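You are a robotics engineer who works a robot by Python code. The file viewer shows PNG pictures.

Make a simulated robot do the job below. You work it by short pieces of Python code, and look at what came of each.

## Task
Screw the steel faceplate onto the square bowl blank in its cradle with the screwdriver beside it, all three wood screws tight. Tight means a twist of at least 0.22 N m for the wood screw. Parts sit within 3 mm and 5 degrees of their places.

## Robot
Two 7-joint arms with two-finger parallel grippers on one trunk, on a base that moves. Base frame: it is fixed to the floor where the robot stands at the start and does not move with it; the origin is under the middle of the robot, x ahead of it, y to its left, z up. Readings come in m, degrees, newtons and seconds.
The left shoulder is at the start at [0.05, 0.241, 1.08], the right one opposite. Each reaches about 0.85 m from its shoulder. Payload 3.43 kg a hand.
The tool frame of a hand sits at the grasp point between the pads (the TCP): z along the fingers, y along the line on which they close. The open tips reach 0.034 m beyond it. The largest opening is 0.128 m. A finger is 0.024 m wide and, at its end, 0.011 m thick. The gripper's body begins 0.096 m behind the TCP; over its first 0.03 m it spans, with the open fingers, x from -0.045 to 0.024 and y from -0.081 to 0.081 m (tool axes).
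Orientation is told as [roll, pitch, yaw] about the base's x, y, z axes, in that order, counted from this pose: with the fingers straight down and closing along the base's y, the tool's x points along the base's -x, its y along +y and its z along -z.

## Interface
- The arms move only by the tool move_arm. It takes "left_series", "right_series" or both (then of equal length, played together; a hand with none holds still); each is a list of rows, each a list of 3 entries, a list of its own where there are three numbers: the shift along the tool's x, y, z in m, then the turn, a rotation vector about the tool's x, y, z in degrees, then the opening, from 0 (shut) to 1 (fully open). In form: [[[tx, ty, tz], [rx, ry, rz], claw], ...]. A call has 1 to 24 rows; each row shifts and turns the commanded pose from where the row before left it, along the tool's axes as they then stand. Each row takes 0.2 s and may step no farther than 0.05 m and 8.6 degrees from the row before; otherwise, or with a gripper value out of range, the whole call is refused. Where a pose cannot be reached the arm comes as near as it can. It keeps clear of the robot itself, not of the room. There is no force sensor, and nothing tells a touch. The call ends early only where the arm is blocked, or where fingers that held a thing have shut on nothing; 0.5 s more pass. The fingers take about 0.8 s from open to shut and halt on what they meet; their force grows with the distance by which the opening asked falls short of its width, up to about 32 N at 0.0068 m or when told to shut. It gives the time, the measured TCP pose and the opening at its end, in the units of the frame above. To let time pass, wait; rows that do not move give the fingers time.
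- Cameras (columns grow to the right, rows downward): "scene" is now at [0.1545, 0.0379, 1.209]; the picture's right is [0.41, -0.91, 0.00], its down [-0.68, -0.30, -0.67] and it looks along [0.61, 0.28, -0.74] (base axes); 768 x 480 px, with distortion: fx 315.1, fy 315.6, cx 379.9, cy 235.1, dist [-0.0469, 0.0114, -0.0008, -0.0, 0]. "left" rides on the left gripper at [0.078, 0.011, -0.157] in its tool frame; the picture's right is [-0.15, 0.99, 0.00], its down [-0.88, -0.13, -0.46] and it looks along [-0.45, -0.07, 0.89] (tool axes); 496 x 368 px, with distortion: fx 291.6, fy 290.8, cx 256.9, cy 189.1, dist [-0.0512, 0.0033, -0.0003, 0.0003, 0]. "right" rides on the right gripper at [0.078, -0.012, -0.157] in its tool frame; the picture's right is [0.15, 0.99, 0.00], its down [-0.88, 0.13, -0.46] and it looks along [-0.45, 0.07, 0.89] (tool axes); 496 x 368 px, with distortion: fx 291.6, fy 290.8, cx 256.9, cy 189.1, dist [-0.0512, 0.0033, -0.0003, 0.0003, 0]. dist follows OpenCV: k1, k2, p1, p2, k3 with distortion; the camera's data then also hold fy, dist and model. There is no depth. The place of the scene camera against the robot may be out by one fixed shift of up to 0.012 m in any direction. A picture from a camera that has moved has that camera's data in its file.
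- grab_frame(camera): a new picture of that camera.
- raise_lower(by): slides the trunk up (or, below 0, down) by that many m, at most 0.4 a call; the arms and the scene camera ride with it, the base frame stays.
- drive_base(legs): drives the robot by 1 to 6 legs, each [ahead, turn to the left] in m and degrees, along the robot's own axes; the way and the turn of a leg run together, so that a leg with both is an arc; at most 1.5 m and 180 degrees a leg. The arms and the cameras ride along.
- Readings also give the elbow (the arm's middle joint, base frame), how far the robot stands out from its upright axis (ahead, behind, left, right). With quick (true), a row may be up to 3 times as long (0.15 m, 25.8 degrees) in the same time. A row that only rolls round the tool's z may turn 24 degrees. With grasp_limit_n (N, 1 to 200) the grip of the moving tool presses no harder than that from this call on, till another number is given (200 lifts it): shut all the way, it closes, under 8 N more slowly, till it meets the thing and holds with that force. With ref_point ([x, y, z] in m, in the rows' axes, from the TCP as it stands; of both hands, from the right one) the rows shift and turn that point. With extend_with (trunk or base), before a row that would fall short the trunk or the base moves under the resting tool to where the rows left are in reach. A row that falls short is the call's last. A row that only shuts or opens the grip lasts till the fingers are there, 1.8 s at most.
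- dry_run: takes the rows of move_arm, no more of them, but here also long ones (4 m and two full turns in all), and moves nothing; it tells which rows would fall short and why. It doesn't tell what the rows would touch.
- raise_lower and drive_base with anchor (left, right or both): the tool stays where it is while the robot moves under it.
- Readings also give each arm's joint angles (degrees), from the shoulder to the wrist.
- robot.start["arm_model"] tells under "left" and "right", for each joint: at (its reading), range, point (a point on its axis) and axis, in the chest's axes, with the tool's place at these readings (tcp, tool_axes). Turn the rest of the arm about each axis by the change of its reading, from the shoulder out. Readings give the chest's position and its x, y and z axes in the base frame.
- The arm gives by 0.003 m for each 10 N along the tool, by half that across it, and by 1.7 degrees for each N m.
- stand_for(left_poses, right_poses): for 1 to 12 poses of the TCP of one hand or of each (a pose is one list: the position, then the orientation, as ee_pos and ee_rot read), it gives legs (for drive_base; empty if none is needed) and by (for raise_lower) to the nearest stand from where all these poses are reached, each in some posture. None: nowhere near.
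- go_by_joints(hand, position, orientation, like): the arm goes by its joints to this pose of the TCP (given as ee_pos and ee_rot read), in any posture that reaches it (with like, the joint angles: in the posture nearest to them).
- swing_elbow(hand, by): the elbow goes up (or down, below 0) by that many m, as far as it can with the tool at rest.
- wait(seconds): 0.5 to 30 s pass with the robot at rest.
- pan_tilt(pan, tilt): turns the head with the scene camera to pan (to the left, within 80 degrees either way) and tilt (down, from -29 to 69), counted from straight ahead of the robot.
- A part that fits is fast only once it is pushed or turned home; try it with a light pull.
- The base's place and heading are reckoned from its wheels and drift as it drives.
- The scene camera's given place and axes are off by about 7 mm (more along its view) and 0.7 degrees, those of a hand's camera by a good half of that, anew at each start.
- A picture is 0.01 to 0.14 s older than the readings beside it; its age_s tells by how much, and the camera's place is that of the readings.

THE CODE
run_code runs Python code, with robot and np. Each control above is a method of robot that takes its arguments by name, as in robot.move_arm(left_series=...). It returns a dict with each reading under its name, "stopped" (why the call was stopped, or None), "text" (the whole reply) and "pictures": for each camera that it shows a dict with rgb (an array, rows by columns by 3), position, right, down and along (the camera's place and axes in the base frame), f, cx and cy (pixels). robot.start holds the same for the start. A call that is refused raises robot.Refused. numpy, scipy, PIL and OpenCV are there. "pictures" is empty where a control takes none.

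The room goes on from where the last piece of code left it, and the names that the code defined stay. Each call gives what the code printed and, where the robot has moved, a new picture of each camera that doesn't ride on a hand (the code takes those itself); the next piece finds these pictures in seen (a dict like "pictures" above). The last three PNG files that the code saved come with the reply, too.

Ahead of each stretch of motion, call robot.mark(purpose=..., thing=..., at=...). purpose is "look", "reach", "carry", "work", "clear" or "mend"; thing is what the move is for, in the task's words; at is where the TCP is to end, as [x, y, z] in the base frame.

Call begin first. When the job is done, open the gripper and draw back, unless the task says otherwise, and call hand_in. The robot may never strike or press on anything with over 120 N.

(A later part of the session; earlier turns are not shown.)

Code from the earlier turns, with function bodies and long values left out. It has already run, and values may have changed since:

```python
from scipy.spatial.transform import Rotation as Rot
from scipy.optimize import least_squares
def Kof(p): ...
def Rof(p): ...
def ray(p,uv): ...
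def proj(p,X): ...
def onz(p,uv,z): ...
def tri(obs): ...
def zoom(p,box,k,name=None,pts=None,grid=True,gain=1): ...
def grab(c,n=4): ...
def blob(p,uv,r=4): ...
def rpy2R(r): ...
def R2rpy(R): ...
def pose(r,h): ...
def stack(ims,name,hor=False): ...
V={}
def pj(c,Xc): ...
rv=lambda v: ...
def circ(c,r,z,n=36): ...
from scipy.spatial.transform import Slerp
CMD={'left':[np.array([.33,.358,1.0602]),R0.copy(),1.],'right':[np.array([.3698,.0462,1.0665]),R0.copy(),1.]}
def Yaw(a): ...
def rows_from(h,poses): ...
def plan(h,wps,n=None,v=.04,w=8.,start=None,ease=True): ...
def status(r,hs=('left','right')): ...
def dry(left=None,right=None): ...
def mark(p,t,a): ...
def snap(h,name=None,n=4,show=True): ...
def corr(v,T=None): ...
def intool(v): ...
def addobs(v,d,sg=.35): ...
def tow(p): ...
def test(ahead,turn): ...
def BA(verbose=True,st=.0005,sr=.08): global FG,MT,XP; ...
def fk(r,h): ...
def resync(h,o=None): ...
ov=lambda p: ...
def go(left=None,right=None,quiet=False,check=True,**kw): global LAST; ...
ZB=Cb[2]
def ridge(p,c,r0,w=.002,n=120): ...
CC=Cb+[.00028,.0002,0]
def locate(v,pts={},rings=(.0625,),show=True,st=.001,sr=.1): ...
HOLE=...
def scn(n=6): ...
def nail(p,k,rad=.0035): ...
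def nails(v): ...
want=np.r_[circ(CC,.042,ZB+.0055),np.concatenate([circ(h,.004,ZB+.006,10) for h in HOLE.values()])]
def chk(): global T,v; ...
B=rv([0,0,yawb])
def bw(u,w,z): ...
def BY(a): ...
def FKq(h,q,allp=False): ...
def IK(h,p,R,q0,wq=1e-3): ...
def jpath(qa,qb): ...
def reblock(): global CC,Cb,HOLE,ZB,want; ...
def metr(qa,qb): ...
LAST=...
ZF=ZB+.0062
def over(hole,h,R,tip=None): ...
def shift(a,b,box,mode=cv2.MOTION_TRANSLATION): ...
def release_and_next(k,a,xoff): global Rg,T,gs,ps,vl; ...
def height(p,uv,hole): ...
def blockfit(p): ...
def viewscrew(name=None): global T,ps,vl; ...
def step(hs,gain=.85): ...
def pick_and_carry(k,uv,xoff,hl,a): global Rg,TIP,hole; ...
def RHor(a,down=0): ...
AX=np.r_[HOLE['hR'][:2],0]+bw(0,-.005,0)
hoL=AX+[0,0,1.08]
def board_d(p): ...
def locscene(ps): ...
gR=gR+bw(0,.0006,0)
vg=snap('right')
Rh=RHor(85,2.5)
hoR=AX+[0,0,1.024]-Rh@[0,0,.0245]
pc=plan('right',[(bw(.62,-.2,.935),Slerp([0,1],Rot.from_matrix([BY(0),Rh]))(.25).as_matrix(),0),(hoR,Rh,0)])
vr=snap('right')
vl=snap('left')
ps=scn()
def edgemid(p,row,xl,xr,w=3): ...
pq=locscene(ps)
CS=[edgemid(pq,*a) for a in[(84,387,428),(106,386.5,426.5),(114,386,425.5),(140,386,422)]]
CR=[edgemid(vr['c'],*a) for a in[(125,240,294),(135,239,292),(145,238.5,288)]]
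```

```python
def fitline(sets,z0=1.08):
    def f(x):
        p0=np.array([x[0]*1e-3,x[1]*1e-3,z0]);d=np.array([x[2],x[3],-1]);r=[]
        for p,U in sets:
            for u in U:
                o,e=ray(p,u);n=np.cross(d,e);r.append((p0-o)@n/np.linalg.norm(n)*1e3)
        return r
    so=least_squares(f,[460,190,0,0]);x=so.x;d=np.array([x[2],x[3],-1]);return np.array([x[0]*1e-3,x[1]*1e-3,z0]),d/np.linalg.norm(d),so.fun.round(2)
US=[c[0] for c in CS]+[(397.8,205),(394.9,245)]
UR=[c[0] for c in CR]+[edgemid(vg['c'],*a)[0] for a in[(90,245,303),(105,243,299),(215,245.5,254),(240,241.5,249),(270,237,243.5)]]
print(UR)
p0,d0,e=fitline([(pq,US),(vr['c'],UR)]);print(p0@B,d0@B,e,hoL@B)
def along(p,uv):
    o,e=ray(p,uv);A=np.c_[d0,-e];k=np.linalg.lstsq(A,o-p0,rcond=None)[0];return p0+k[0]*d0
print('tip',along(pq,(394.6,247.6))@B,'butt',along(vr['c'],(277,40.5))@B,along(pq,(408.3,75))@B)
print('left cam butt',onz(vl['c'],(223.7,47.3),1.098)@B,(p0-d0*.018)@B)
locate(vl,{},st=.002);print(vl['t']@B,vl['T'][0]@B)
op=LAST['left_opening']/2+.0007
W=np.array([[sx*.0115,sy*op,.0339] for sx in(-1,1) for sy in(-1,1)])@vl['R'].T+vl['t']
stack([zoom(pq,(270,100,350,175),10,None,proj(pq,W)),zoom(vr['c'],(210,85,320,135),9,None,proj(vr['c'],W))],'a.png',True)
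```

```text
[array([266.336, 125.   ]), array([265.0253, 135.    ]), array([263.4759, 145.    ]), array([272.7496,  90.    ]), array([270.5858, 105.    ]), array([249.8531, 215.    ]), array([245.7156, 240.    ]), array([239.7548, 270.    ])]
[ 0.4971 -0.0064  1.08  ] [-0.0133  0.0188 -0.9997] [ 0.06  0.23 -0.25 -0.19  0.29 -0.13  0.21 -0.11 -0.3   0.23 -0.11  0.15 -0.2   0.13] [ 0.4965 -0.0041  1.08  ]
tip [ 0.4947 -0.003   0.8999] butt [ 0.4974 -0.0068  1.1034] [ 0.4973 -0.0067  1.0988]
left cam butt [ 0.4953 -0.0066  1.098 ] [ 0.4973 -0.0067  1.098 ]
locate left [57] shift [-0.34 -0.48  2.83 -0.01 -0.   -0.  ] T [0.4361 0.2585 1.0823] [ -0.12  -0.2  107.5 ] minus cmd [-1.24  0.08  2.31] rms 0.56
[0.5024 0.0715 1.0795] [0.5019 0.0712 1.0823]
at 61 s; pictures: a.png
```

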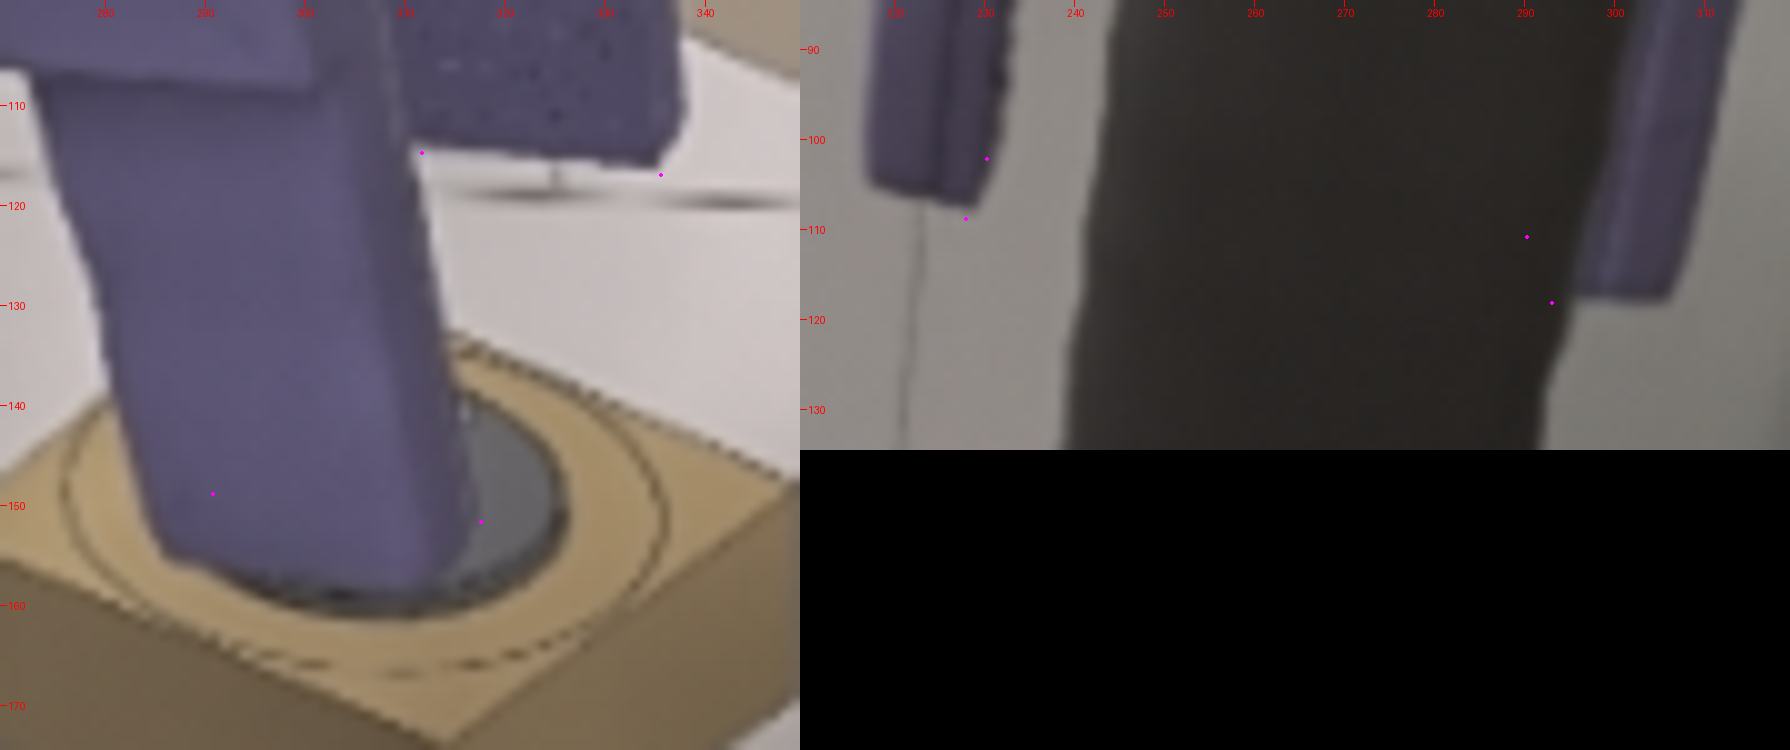

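```python
def alignz(R,d): return Rot.from_rotvec(np.cross(R[:,2],d)).as_matrix()@R
RL=alignz(BY(88),d0);gL=p0+bw(-.0003,-.0004,0)
mark('reach','screwdriver',gL)
r=go(left=plan('left',[(gL,RL,.36)],n=4))
vr=snap('right');vl=snap('left');ps=scn();pq=locscene(ps)
op=LAST['left_opening']/2+.0007
W=np.array([[sx*.0115,sy*op,z] for sx in(-1,1) for sy in(-1,1) for z in(.0339,0,-.03)]+[[0,0,z] for z in np.arange(-.02,.181,.02)])@vl['R'].T+vl['t']
print((p0-vl['t'])@vl['R'],d0@vl['R'])
stack([zoom(pq,(360,0,450,260),4,None,proj(pq,W)),zoom(vr['c'],(210,0,340,290),4,None,proj(vr['c'],W)),zoom(vl['c'],(200,100,310,270),6,None,proj(vl['c'],W))],'a.png',True)
```

```text
left pos [0.4619 0.1842 1.0796] rot [0.7, -1.5, 110.4] err mm [ 0.6 -0.4 -0.4] deg [ 0.45  0.07 -0.18] open 0.0466 q [129.0, 13.0, -94.9, 87.1, 128.0, -97.6, 162.5]
clock 62.5 stopped None chest [0.1169, 0.0242, 1.0802]
right ee [-0.27 -0.59 -1.67 -0.12  0.04 -0.29] cam [ 0.26 -0.16 -0.66 -0.19  0.12 -0.17] fk [ 0.48 -0.14 -0.89 -0.09  0.06 -0.32]
left ee [ 0.64 -0.35 -0.4   0.45  0.07 -0.18] cam [ 1.37 -1.5  -0.21  0.4  -0.05 -0.14] fk [ 2.07 -0.39 -0.19  0.34  0.04 -0.13]
[-0.0016  0.0003 -0.0003] [0.0071 0.0025 1.    ]
at 62 s; pictures: scene, a.png
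```

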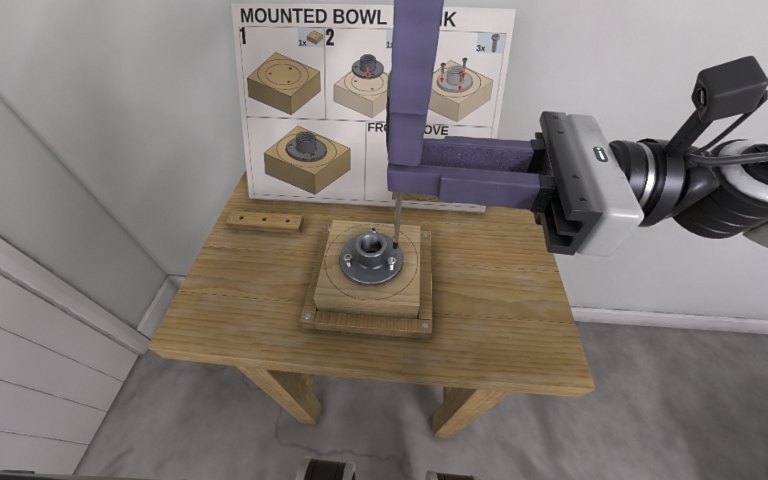

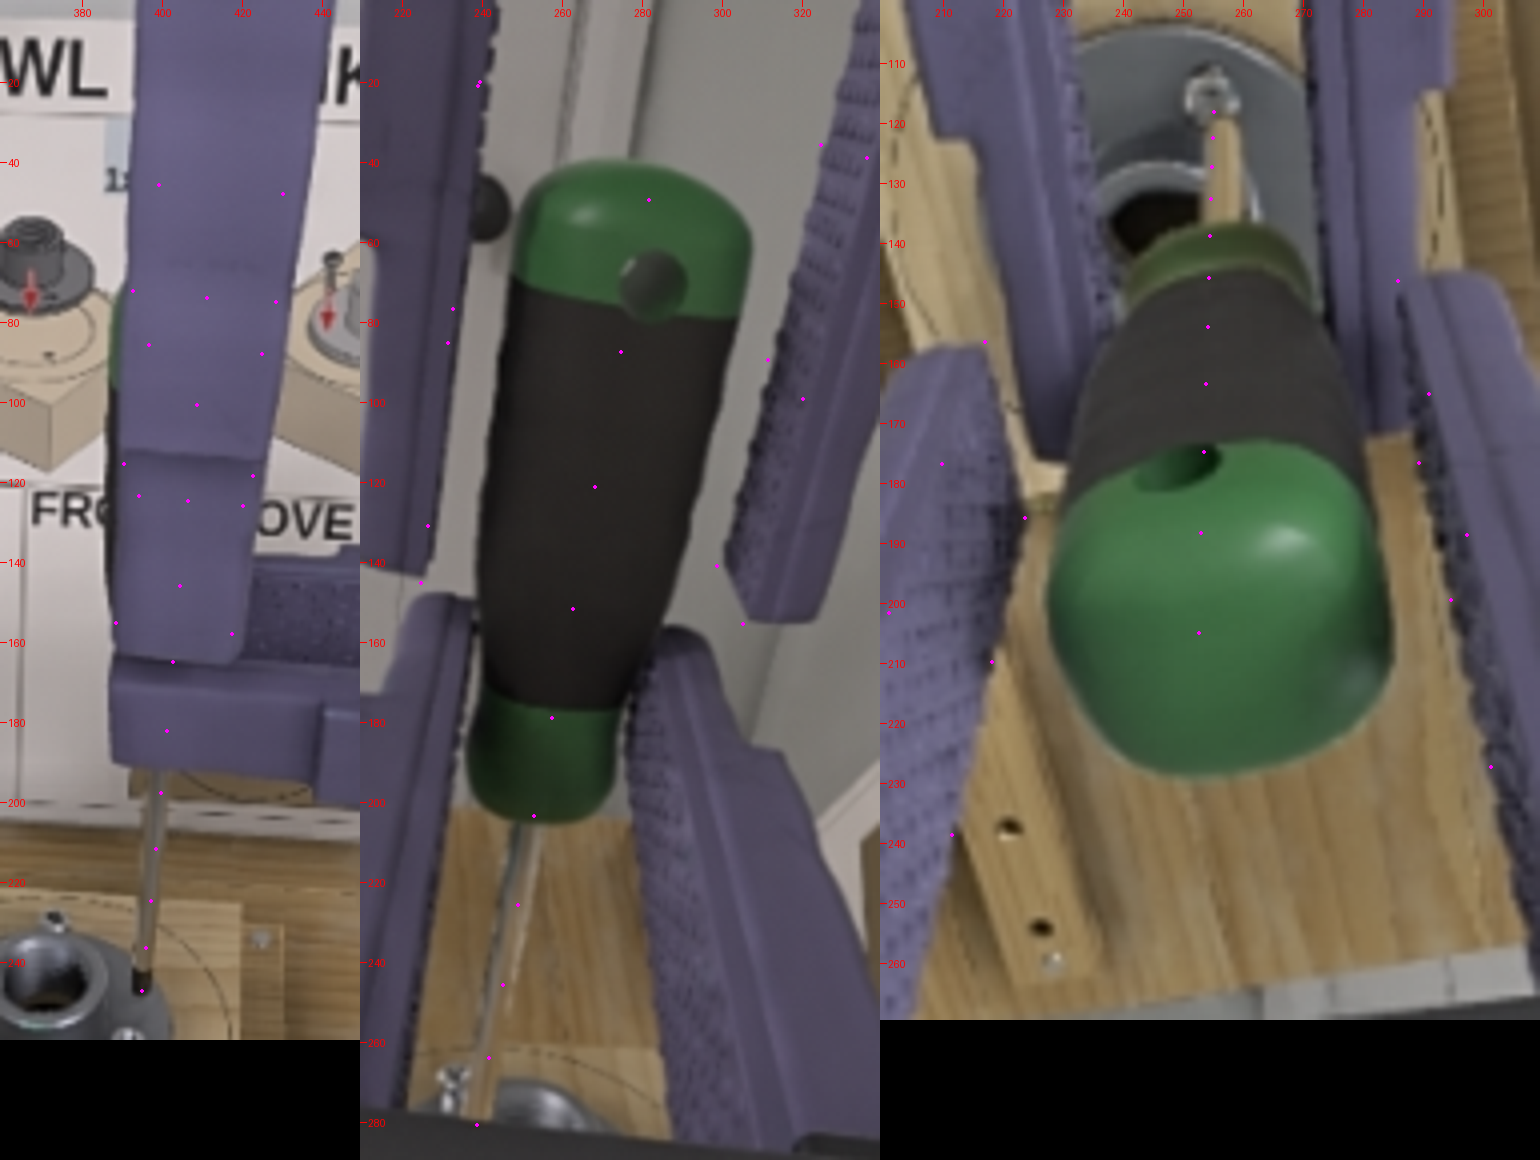

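```python
Rw=RHor(85,10);pw=bw(.42,-.098,.856)
pr=plan('right',[(hoR-Rh@[0,0,.045],Rh,.36),(pw,Rw,.36)]);dry(right=pr)
r=go(left=[(gL,RL,0)])
assert .028<LAST['left_opening']<.038
mark('clear','screwdriver',pw)
r=go(right=[(hoR,Rh,.36)]+pr)
vr=snap('right');vl=snap('left');ps=scn();pq=locscene(ps)
W=np.array([[0,0,z] for z in np.arange(-.02,.181,.02)])@vl['R'].T+vl['t']
stack([zoom(pq,(335,150,430,290),7,None,proj(pq,W)),zoom(vl['c'],(200,80,310,240),6,None,proj(vl['c'],W))],'a.png',True)
zoom(vr['c'],(250,0,496,230),6,'r.png',proj(vr['c'],np.r_[W,want,circ(CC,.0625,ZB)]))
```

```text
every row is in reach
left pos [0.4616 0.1837 1.0796] rot [0.8, -1.2, 110.5] err mm [ 0.3 -0.9 -0.4] deg [ 0.14  0.06 -0.08] open 0.032 q [129.0, 13.0, -94.8, 87.0, 128.1, -97.6, 162.5]
clock 63.6 stopped None chest [0.1169, 0.024, 1.0802]
right pos [0.4242 0.0692 0.8551] rot [0.9, 80.3, -71.9] err mm [-1.2 -1.6 -0.9] deg [ 0.33 -0.05 -0.37] open 0.0462 q [40.0, 74.8, -77.8, 128.1, -16.5, 27.7, -114.1]
clock 66.7 stopped None chest [0.117, 0.0241, 1.0808]
right ee [-1.22 -1.64 -0.9   0.33 -0.05 -0.37] cam [-0.07 -1.49 -1.62  0.17 -0.11 -0.32] fk [-0.7  -2.18 -1.33  0.18 -0.01 -0.41]
left ee [ 0.84 -0.65 -0.6   0.27 -0.   -0.18] cam [ 1.55 -1.75 -0.49  0.34 -0.04 -0.15] fk [ 2.02 -0.94  0.05  0.32  0.01 -0.11]
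at 67 s; pictures: scene, a.png, r.png
```

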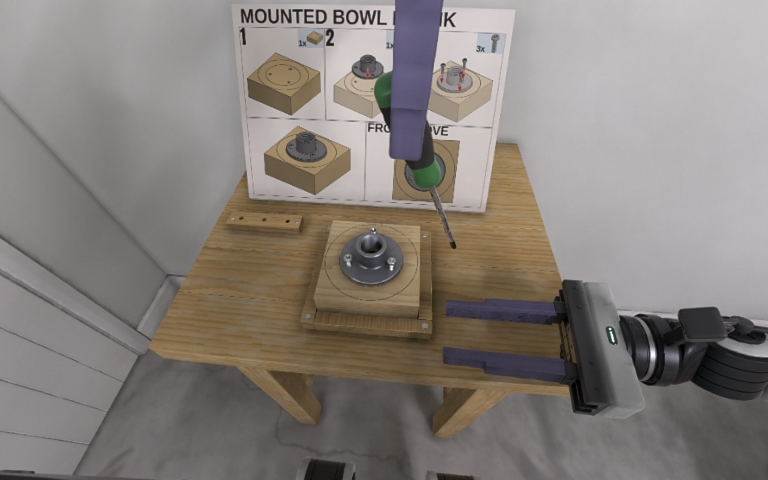

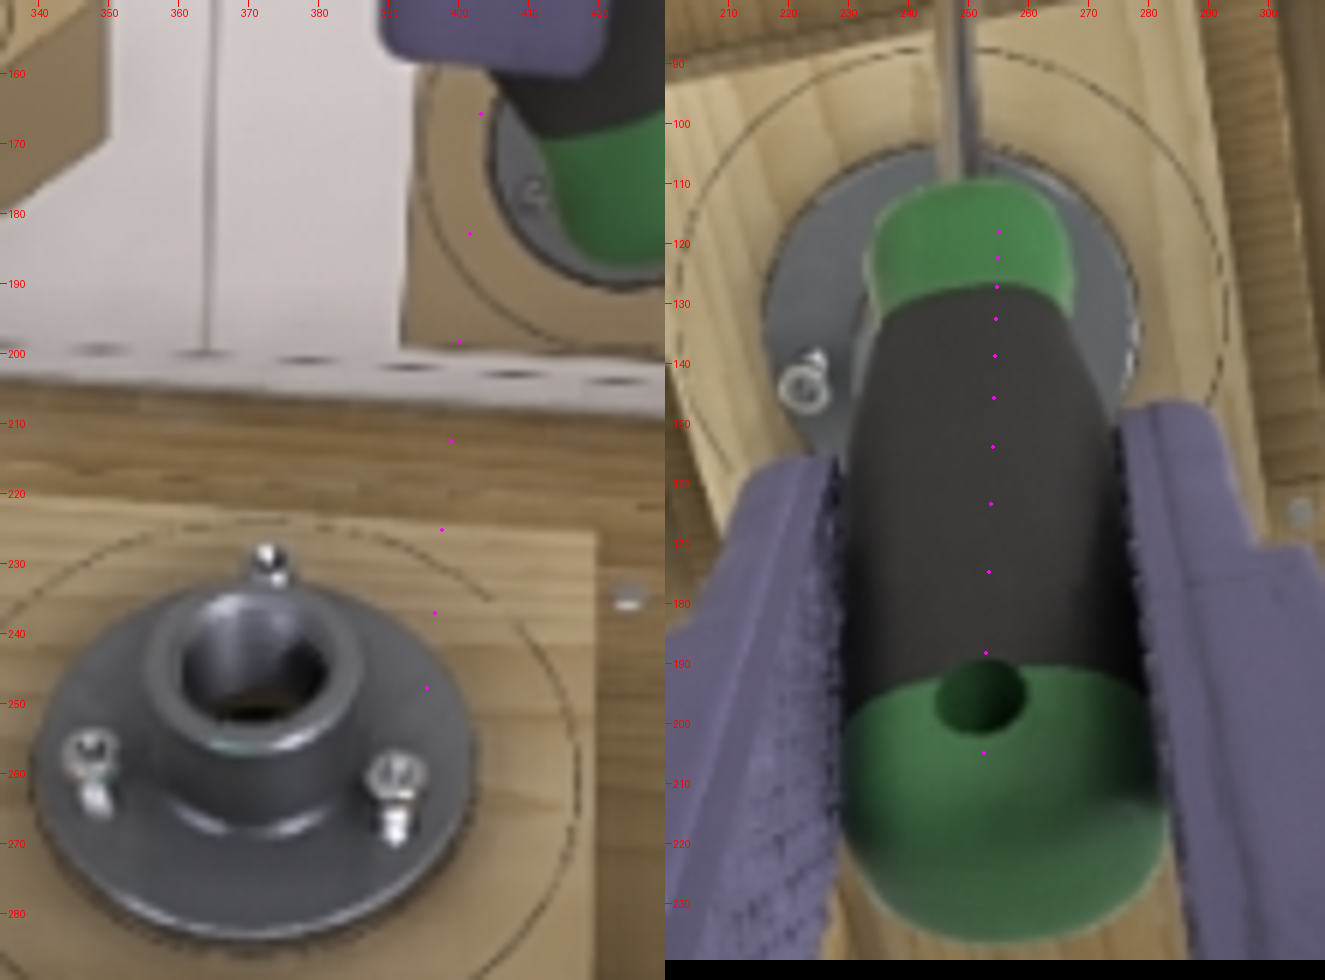

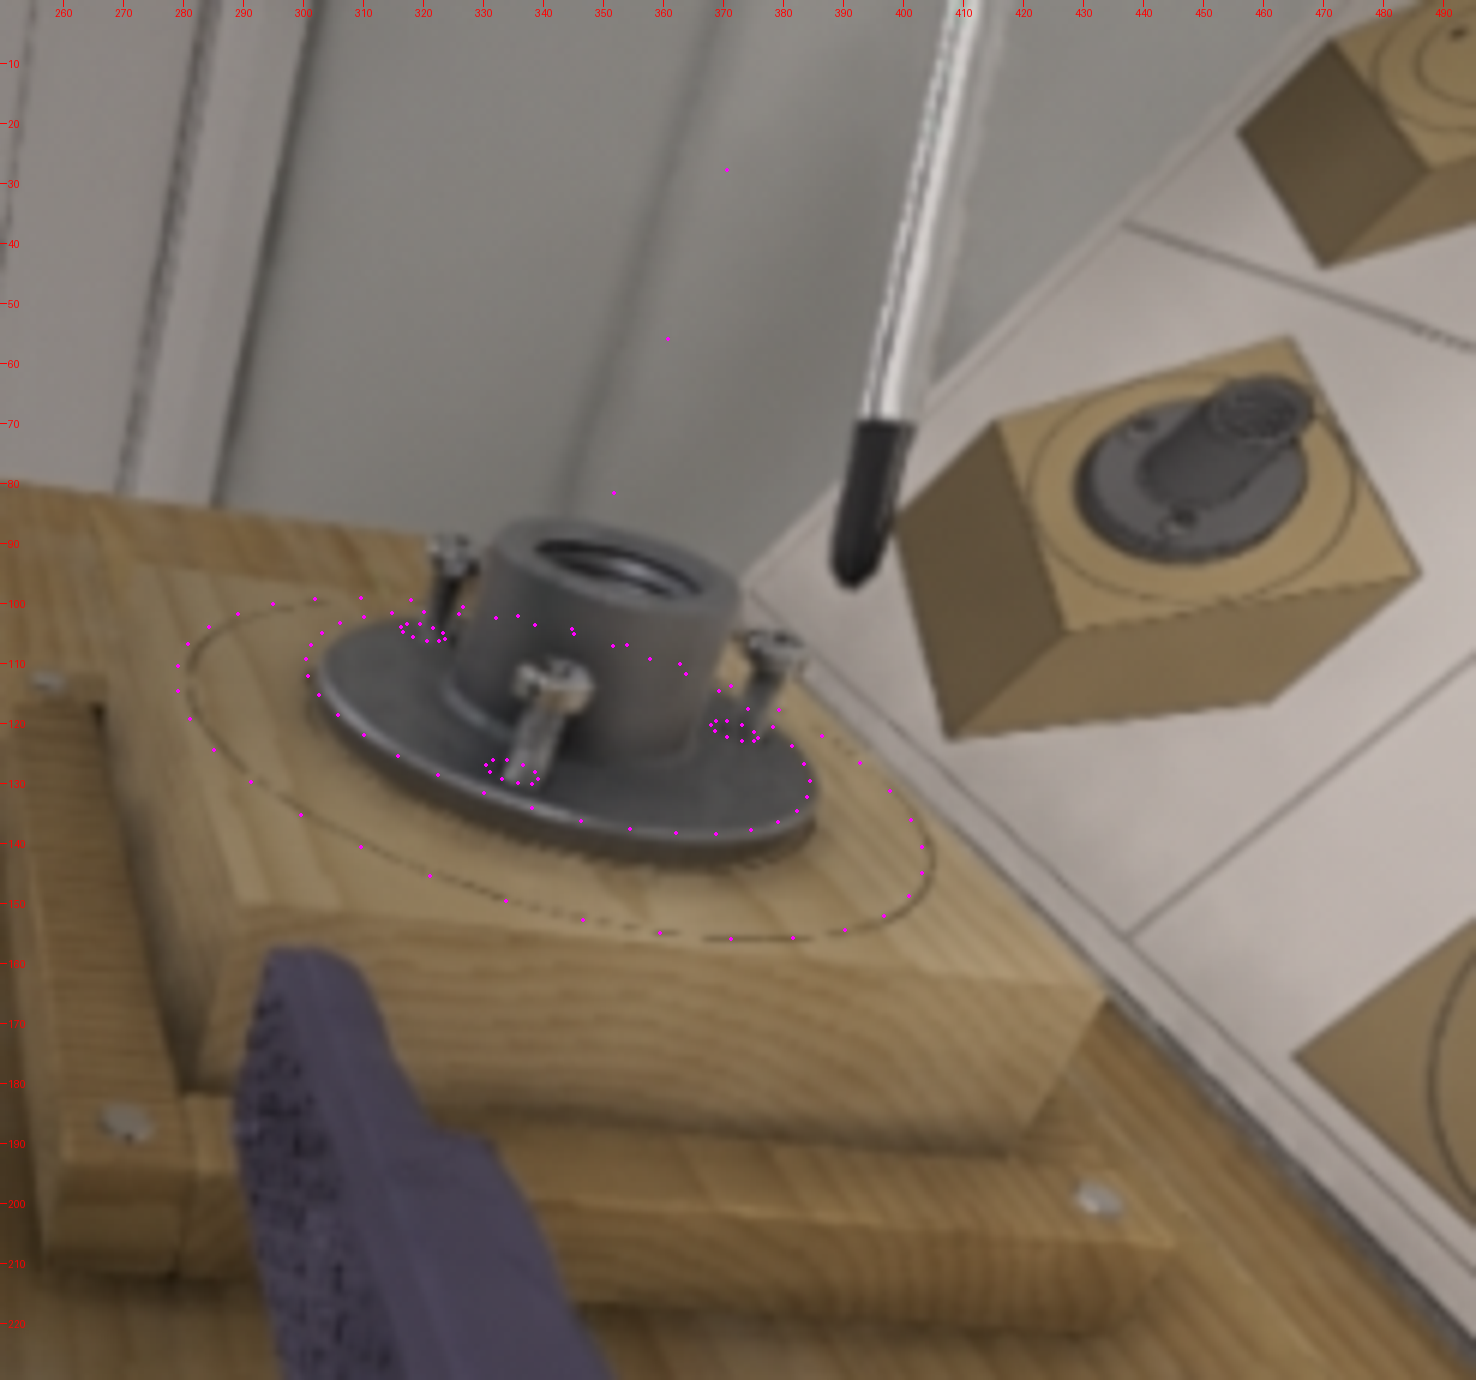

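```python
print(LAST['text'])
locate(vr,{},st=.002);locate(vl,{},st=.002)
vl2=snap('left')
stack([zoom(pq,(365,50,470,260),5),zoom(vl['c'],(210,40,300,245),5),zoom(vl2['c'],(210,40,300,245),5)],'a.png',True)
```

```text
clock: 66.7
left_ee_pos: [0.4621, 0.1839, 1.0794]
left_ee_rot: [0.7, -1.3, 110.4]
left_opening: 0.0312
left_joint angles: [129.0, 13.0, -94.9, 87.2, 128.0, -97.5, 162.6]
left_elbow: [0.2728, 0.4051, 1.2719]
right_ee_pos: [0.4242, 0.0692, 0.8551]
right_ee_rot: [0.9, 80.3, -71.9]
right_opening: 0.0462
right_joint angles: [40.0, 74.8, -77.8, 128.1, -16.5, 27.7, -114.1]
right_elbow: [0.428, -0.4251, 1.0071]
right joints allow a turn about the tool's z of: [330.0, -100.0]
trunk travel left (down, up): [-0.252, 0.149]
robot x, y, heading: [0.1152, 0.0241, 22.3]
stands out: [0.449, 0.28, 0.35, 0.599]
chest position: [0.117, 0.0241, 1.0808]
chest axes: [[0.924, 0.3823, -0.0001], [-0.3823, 0.924, 0.0], [0.0001, 0.0, 1.0]]
head pan, tilt: [5.1, 50.1]
locate right [24] shift [-1.66 -1.61  0.2   0.06 -0.01  0.01] T [0.4231 0.0677 0.8549] [  1.05  80.27 -71.72] minus cmd [-2.3  -3.18 -1.06] rms 0.47
locate left [55] shift [ 0.11 -0.8   2.28  0.01 -0.02 -0.  ] T [0.4626 0.1826 1.0817] [  0.65  -1.33 110.42] minus cmd [ 1.31 -2.    1.73] rms 0.64
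left ee [ 0.84 -0.65 -0.6   0.27 -0.   -0.18] cam [ 1.55 -1.75 -0.49  0.34 -0.04 -0.15] fk [ 2.02 -0.94  0.05  0.32  0.01 -0.11]
at 67 s; pictures: a.png
```

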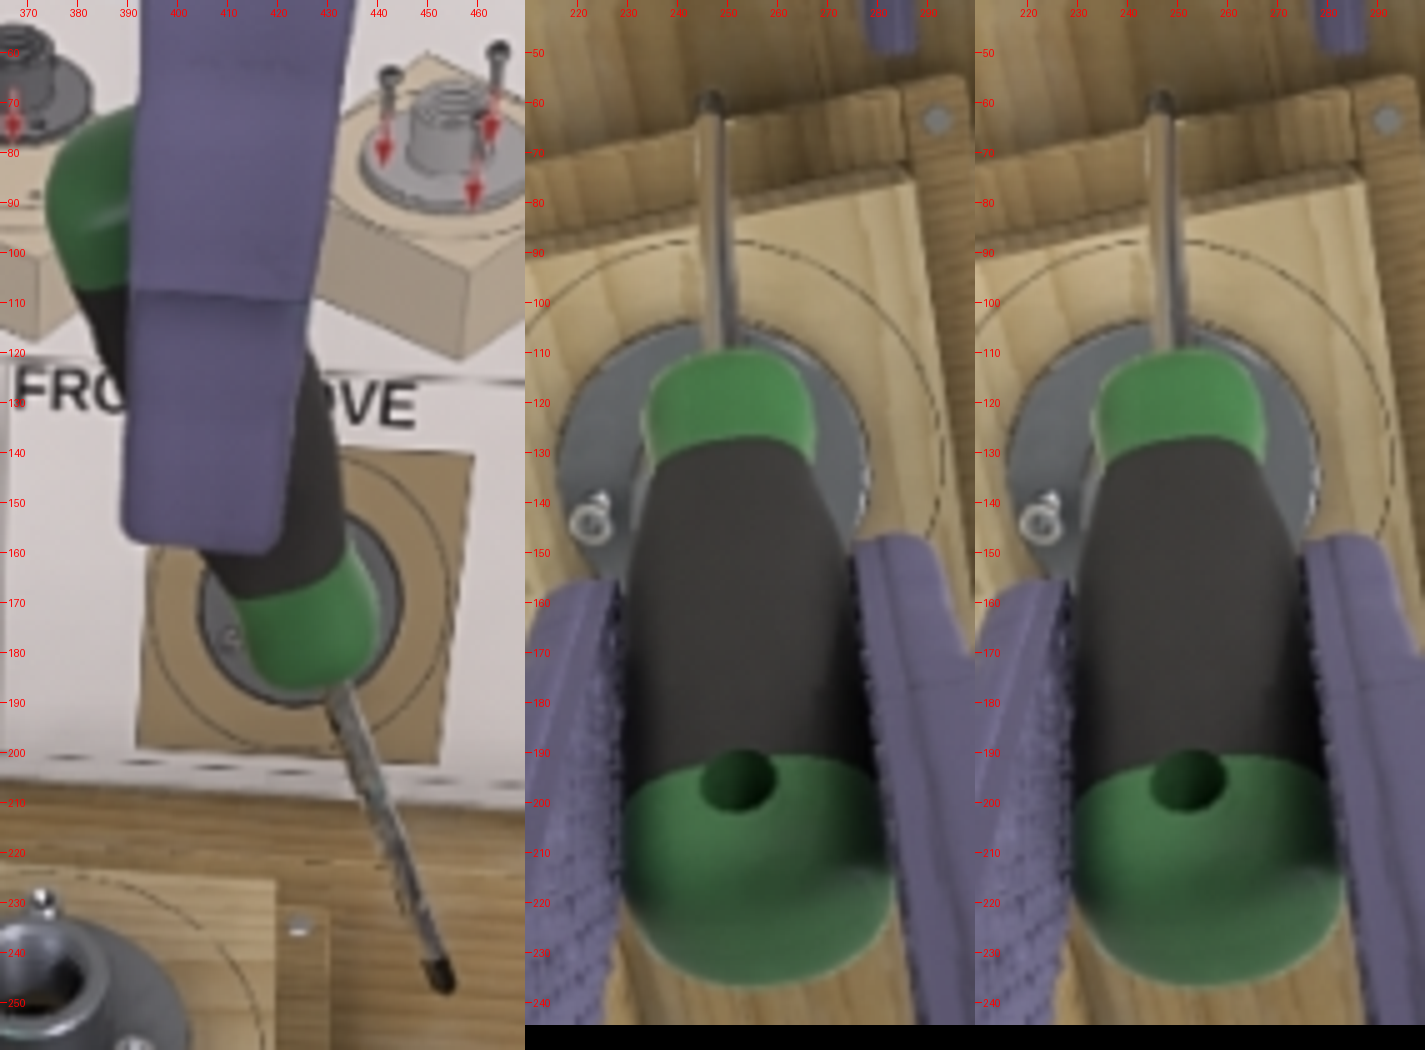

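```python
X,e=tri([(pq,np.array((454.2,248.2))),(vl['c'],np.array((247.2,58))),(vr['c'],np.array((391,97.3)))]);T=vl['T'];print(X@B,(X-T[0])@T[1],e)
X2,e=tri([(pq,np.array((451.3,242))),(vl['c'],np.array((247.3,62.5))),(vr['c'],np.array((397,69.8)))]);print((X2-T[0])@T[1],e)
p0,d0,e=fitline([(pq,[(452.3,244.5),(432.5,189),(424,167.5)]),(vl['c'],[(247.2,60),(248,105),(250,122),(251.5,150),(255.5,212)]),(vr['c'],[(397,69.8),(412.3,2)])])
pt=(p0-T[0])@T[1];dt=d0@T[1];print(pt,dt,e,'crosses x=0 at',pt-dt*pt[0]/dt[0],np.degrees(np.arctan2(dt[0],dt[2])))
print(rows_from('right',[(pw,Rw,.36)]))
print([(p@B).round(3) for p,_,_ in pr])
```

```text
[ 0.4912 -0.0709  0.9112] [0.0659 0.0017 0.169 ] [array([-0.3,  0.3]), array([-0.5, -0.4]), array([-0.2, -0.6])]
[0.0611 0.0026 0.1553] [array([ 0.8, -0.9]), array([0.7, 0.7]), array([-0.9,  1.4])]
[-0.0082 -0.0007  0.0019] [0.404  0.0127 0.9147] [ 0.01 -0.32  0.22  0.43 -0.96 -0.03 -0.02  0.4   0.07  0.16] crosses x=0 at [ 0.     -0.0004  0.0205] 23.833433955156348
[[[0.0, 0.0, 0.0], [-0.0, 0.0, 0.0], 0.36]]
[array([ 0.494, -0.047,  1.027]), array([ 0.49 , -0.073,  1.027]), array([ 0.485, -0.085,  1.022]), array([ 0.478, -0.095,  1.009]), array([ 0.47 , -0.102,  0.987]), array([ 0.459, -0.105,  0.957]), array([ 0.446, -0.106,  0.921]), array([ 0.429, -0.101,  0.877]), array([ 0.42 , -0.098,  0.856])]
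at 67 s; pictures: none, as the robot has not moved
```

```python
A=T[0]+T[1]@[0,0,.145];dirp=-T[1][:,0];dirp[2]=0;dirp/=np.linalg.norm(dirp)
endp=A-dirp*.003-Rw@[.012,0,.034]+[.001,.0015,.001];print(A@B,endp@B)
mark('mend','screwdriver',endp)
pp=plan('right',[(endp-dirp*.085+bw(-.02,0,-.012),Rw,0),(endp-dirp*.072,Rw,0)],v=.03)
pp=[(p,R,0) for p,R,_ in pp]+[(endp-dirp*d,Rw,0) for d in(.06,.048,.036,.025,.015,.008,.005)]
print([(p@B).round(3) for p,_,_ in pp])
r=go(right=pp)
def three():
    global vr,vl,ps,pq,T
    vr=snap('right',show=False);vl=snap('left',show=False);ps=scn();pq=locscene(ps);T=(vl['t'],vl['R'])
    W=np.array([[0,0,z] for z in np.arange(-.02,.181,.02)])@vl['R'].T+vl['t']
    stack([zoom(pq,(365,50,450,275),5,None,proj(pq,W)),zoom(vl['c'],(210,90,300,240),7,None,proj(vl['c'],W)),zoom(vr['c'],(210,0,310,220),5,None,proj(vr['c'],W))],'a.png',True)
three()
```

```text
[ 0.4957 -0.0057  0.9368] [ 0.494  -0.0431  0.9319]
[array([ 0.43 , -0.106,  0.87 ]), array([ 0.447, -0.117,  0.893]), array([ 0.463, -0.125,  0.912]), array([ 0.481, -0.124,  0.927]), array([ 0.491, -0.115,  0.932]), array([ 0.492, -0.103,  0.932]), array([ 0.492, -0.091,  0.932]), array([ 0.493, -0.079,  0.932]), array([ 0.493, -0.068,  0.932]), array([ 0.493, -0.058,  0.932]), array([ 0.494, -0.051,  0.932]), array([ 0.494, -0.048,  0.932])]
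right pos [0.4767 0.1441 0.9309] rot [0.0, 79.7, -72.8] err mm [ 2.3 -1.1 -1. ] deg [-0.29 -0.09 -0.39] open 0.0 q [60.8, 62.6, -78.7, 123.1, -32.2, 24.9, -80.3]
clock 69.5 stopped None chest [0.117, 0.0241, 1.0808]
at 70 s; pictures: scene, a.png
```

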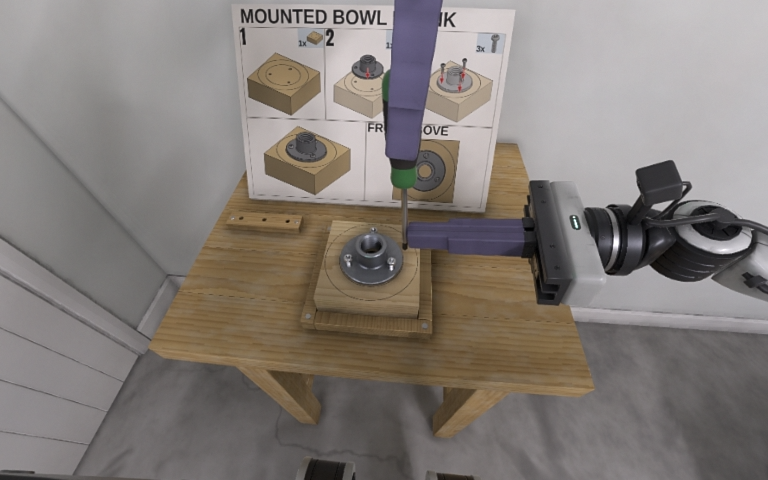

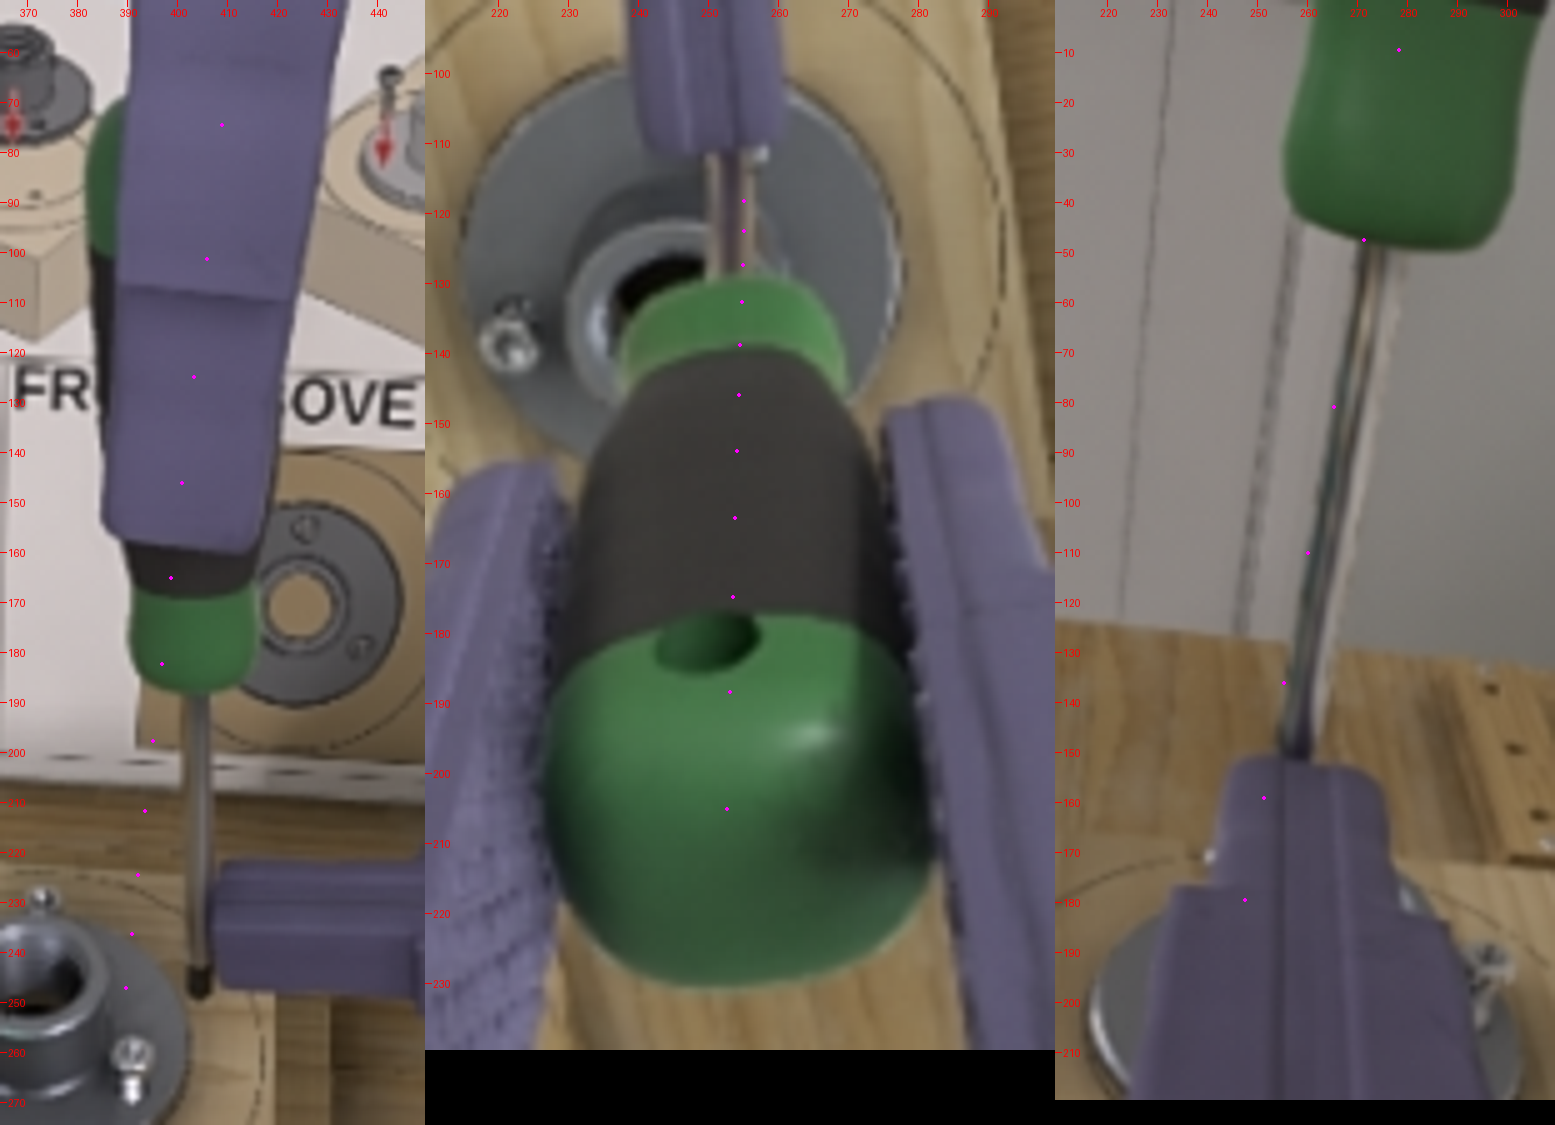

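```python
status(LAST)
X,e=tri([(pq,np.array((404.3,249))),(vl['c'],np.array((253,104)))]);print((X-T[0])@T[1],e)
p0,d0,e=fitline([(pq,[(404.3,246),(403.7,195),(403,178)]),(vl['c'],[(253.2,115),(253.3,140),(254.5,205)]),(vr['c'],[(258.3,145),(274.5,55),(278.5,33)])])
pt=(p0-T[0])@T[1];dt=d0@T[1];print(pt,dt,e);off=pt+dt*(.145-pt[2])/dt[2];print(off)
t0=CMD['right'][0].copy();d=off[0]
r=go(right=[(t0+dirp*d*k,Rw,0) for k in(.4,.75,1)]);status(LAST,['left'])
three()
```

```text
left pos [0.4606 0.1863 1.0803] rot [0.7, -2.8, 110.6] err mm [-0.7  1.7  0.3] deg [1.67 0.52 0.02] open 0.0313 q [129.2, 12.3, -95.3, 86.6, 127.9, -98.6, 162.5]
right pos [0.4767 0.1441 0.9309] rot [0.0, 79.7, -72.8] err mm [ 2.3 -1.1 -1. ] deg [-0.29 -0.09 -0.39] open 0.0 q [60.8, 62.6, -78.7, 123.1, -32.2, 24.9, -80.3]
clock 69.5 stopped None chest [0.117, 0.0241, 1.0808]
[0.0171 0.0003 0.1793] [array([-0.4, -0.2]), array([ 0.1, -0.5])]
[-0.0033 -0.0004  0.0001] [ 0.1152 -0.0043  0.9933] [ 0.05 -0.23  0.15  1.35  0.83  0.6  -0.57 -1.05 -1.16]
[ 0.0135 -0.0011  0.145 ]
right pos [0.4709 0.1563 0.9306] rot [0.3, 79.9, -72.5] err mm [ 1.2 -1.6 -1.3] deg [-0.08 -0.08 -0.38] open 0.0 q [62.2, 60.4, -80.3, 123.1, -34.0, 22.8, -78.3]
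clock 70.4 stopped None chest [0.117, 0.0241, 1.0808]
left pos [0.4605 0.1863 1.0802] rot [0.7, -2.8, 110.6] err mm [-0.8  1.7  0.2] deg [1.67 0.52 0.02] open 0.0313 q [129.2, 12.3, -95.3, 86.6, 127.9, -98.6, 162.5]
clock 70.4 stopped None chest [0.117, 0.0241, 1.0808]
at 70 s; pictures: scene, a.png
```

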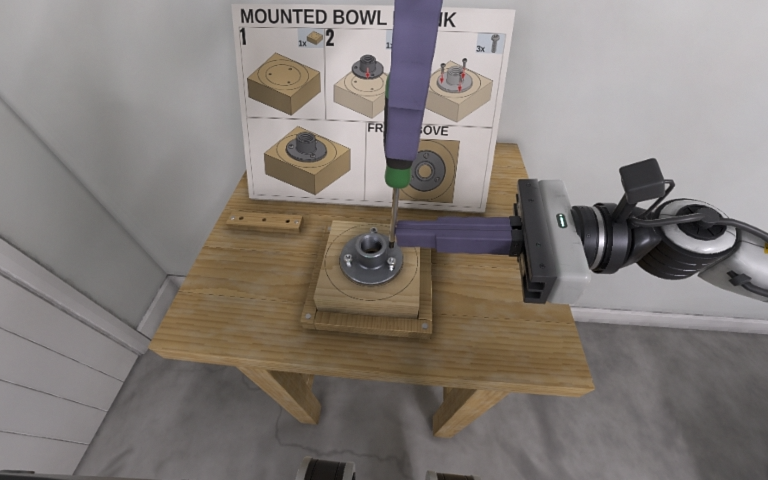

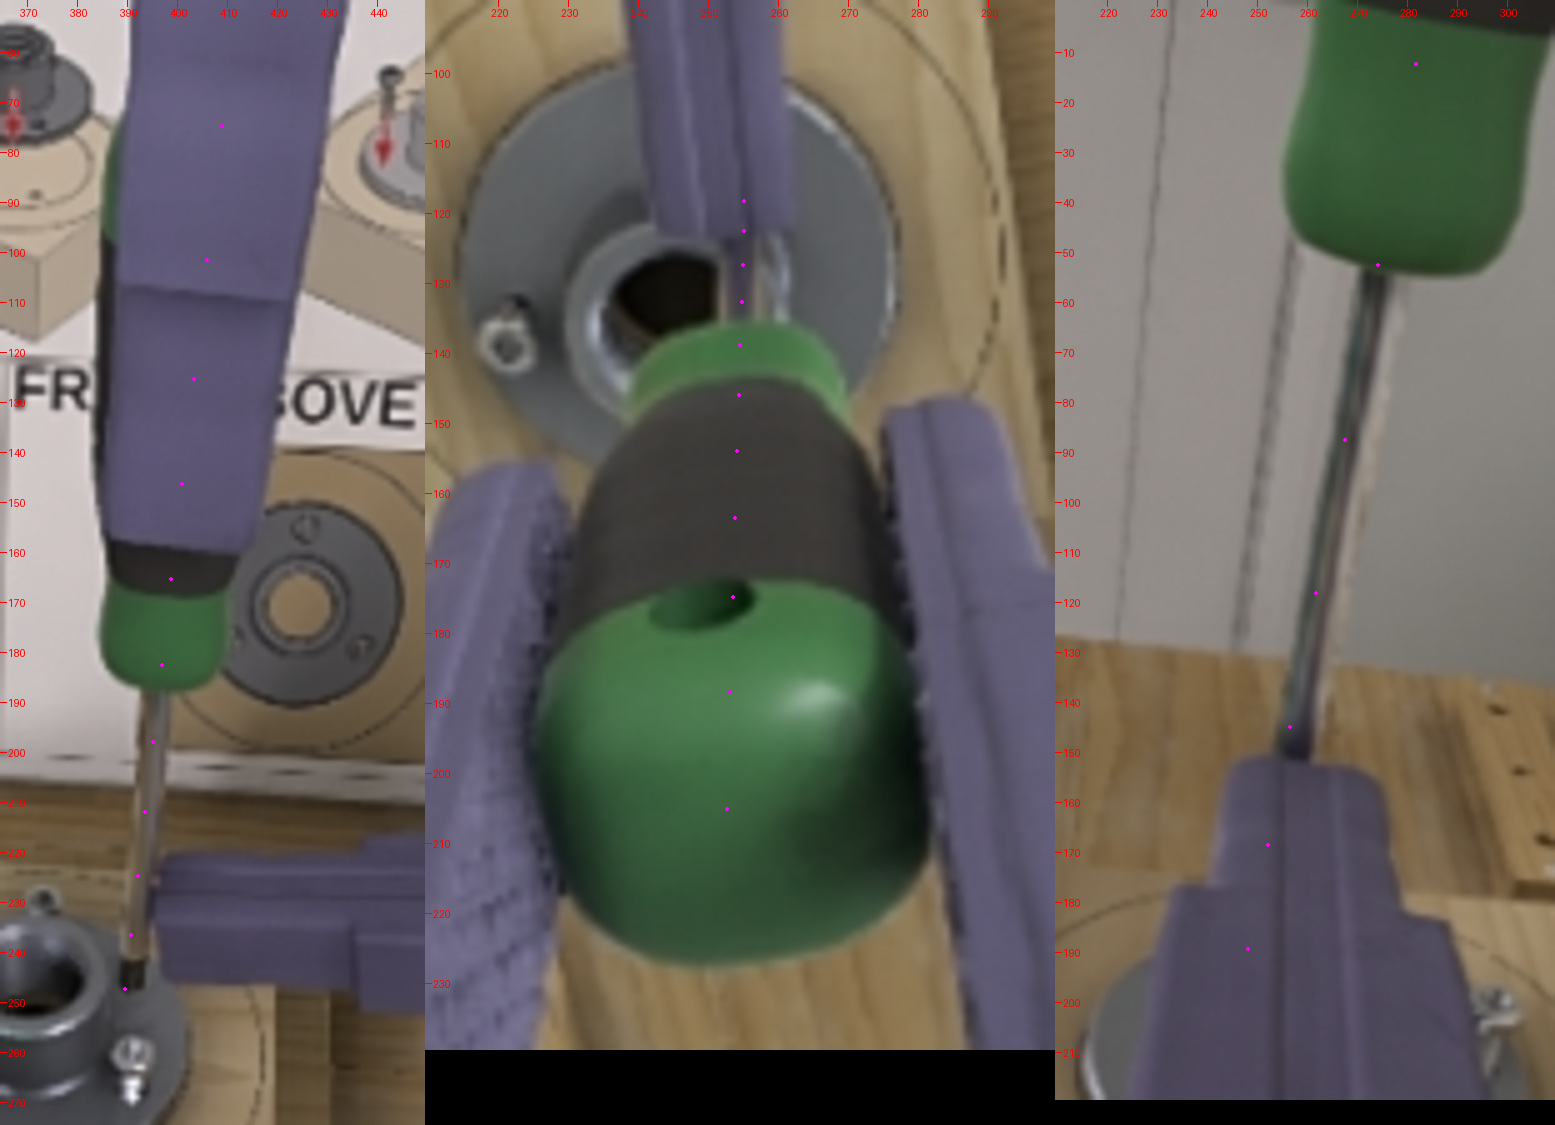

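```python
t0=CMD['right'][0].copy()
r=go(right=[(t0+dirp*d,Rw,0) for d in(.0013,.0013,-.008,-.025)]);status(LAST,['left'])
three()
stack([zoom(pq,(375,225,415,275),14),zoom(vl['c'],(235,100,275,150),14),zoom(vr['c'],(225,140,275,210),11)],'l.png',True)
```

```text
right pos [0.478  0.1345 0.9337] rot [0.3, 80.0, -72.4] err mm [-0.4  0.   1.8] deg [ 0.02 -0.05 -0.28] open 0.0 q [59.5, 64.1, -76.9, 123.2, -31.3, 26.6, -81.2]
clock 71.7 stopped None chest [0.1169, 0.0241, 1.0808]
left pos [0.4621 0.1838 1.0799] rot [0.7, -1.2, 110.6] err mm [ 0.8 -0.8 -0.1] deg [ 0.17 -0.04  0.02] open 0.0312 q [128.9, 13.1, -94.9, 87.2, 128.0, -97.4, 162.6]
clock 71.7 stopped None chest [0.1169, 0.0241, 1.0808]
at 72 s; pictures: scene, a.png, l.png
```

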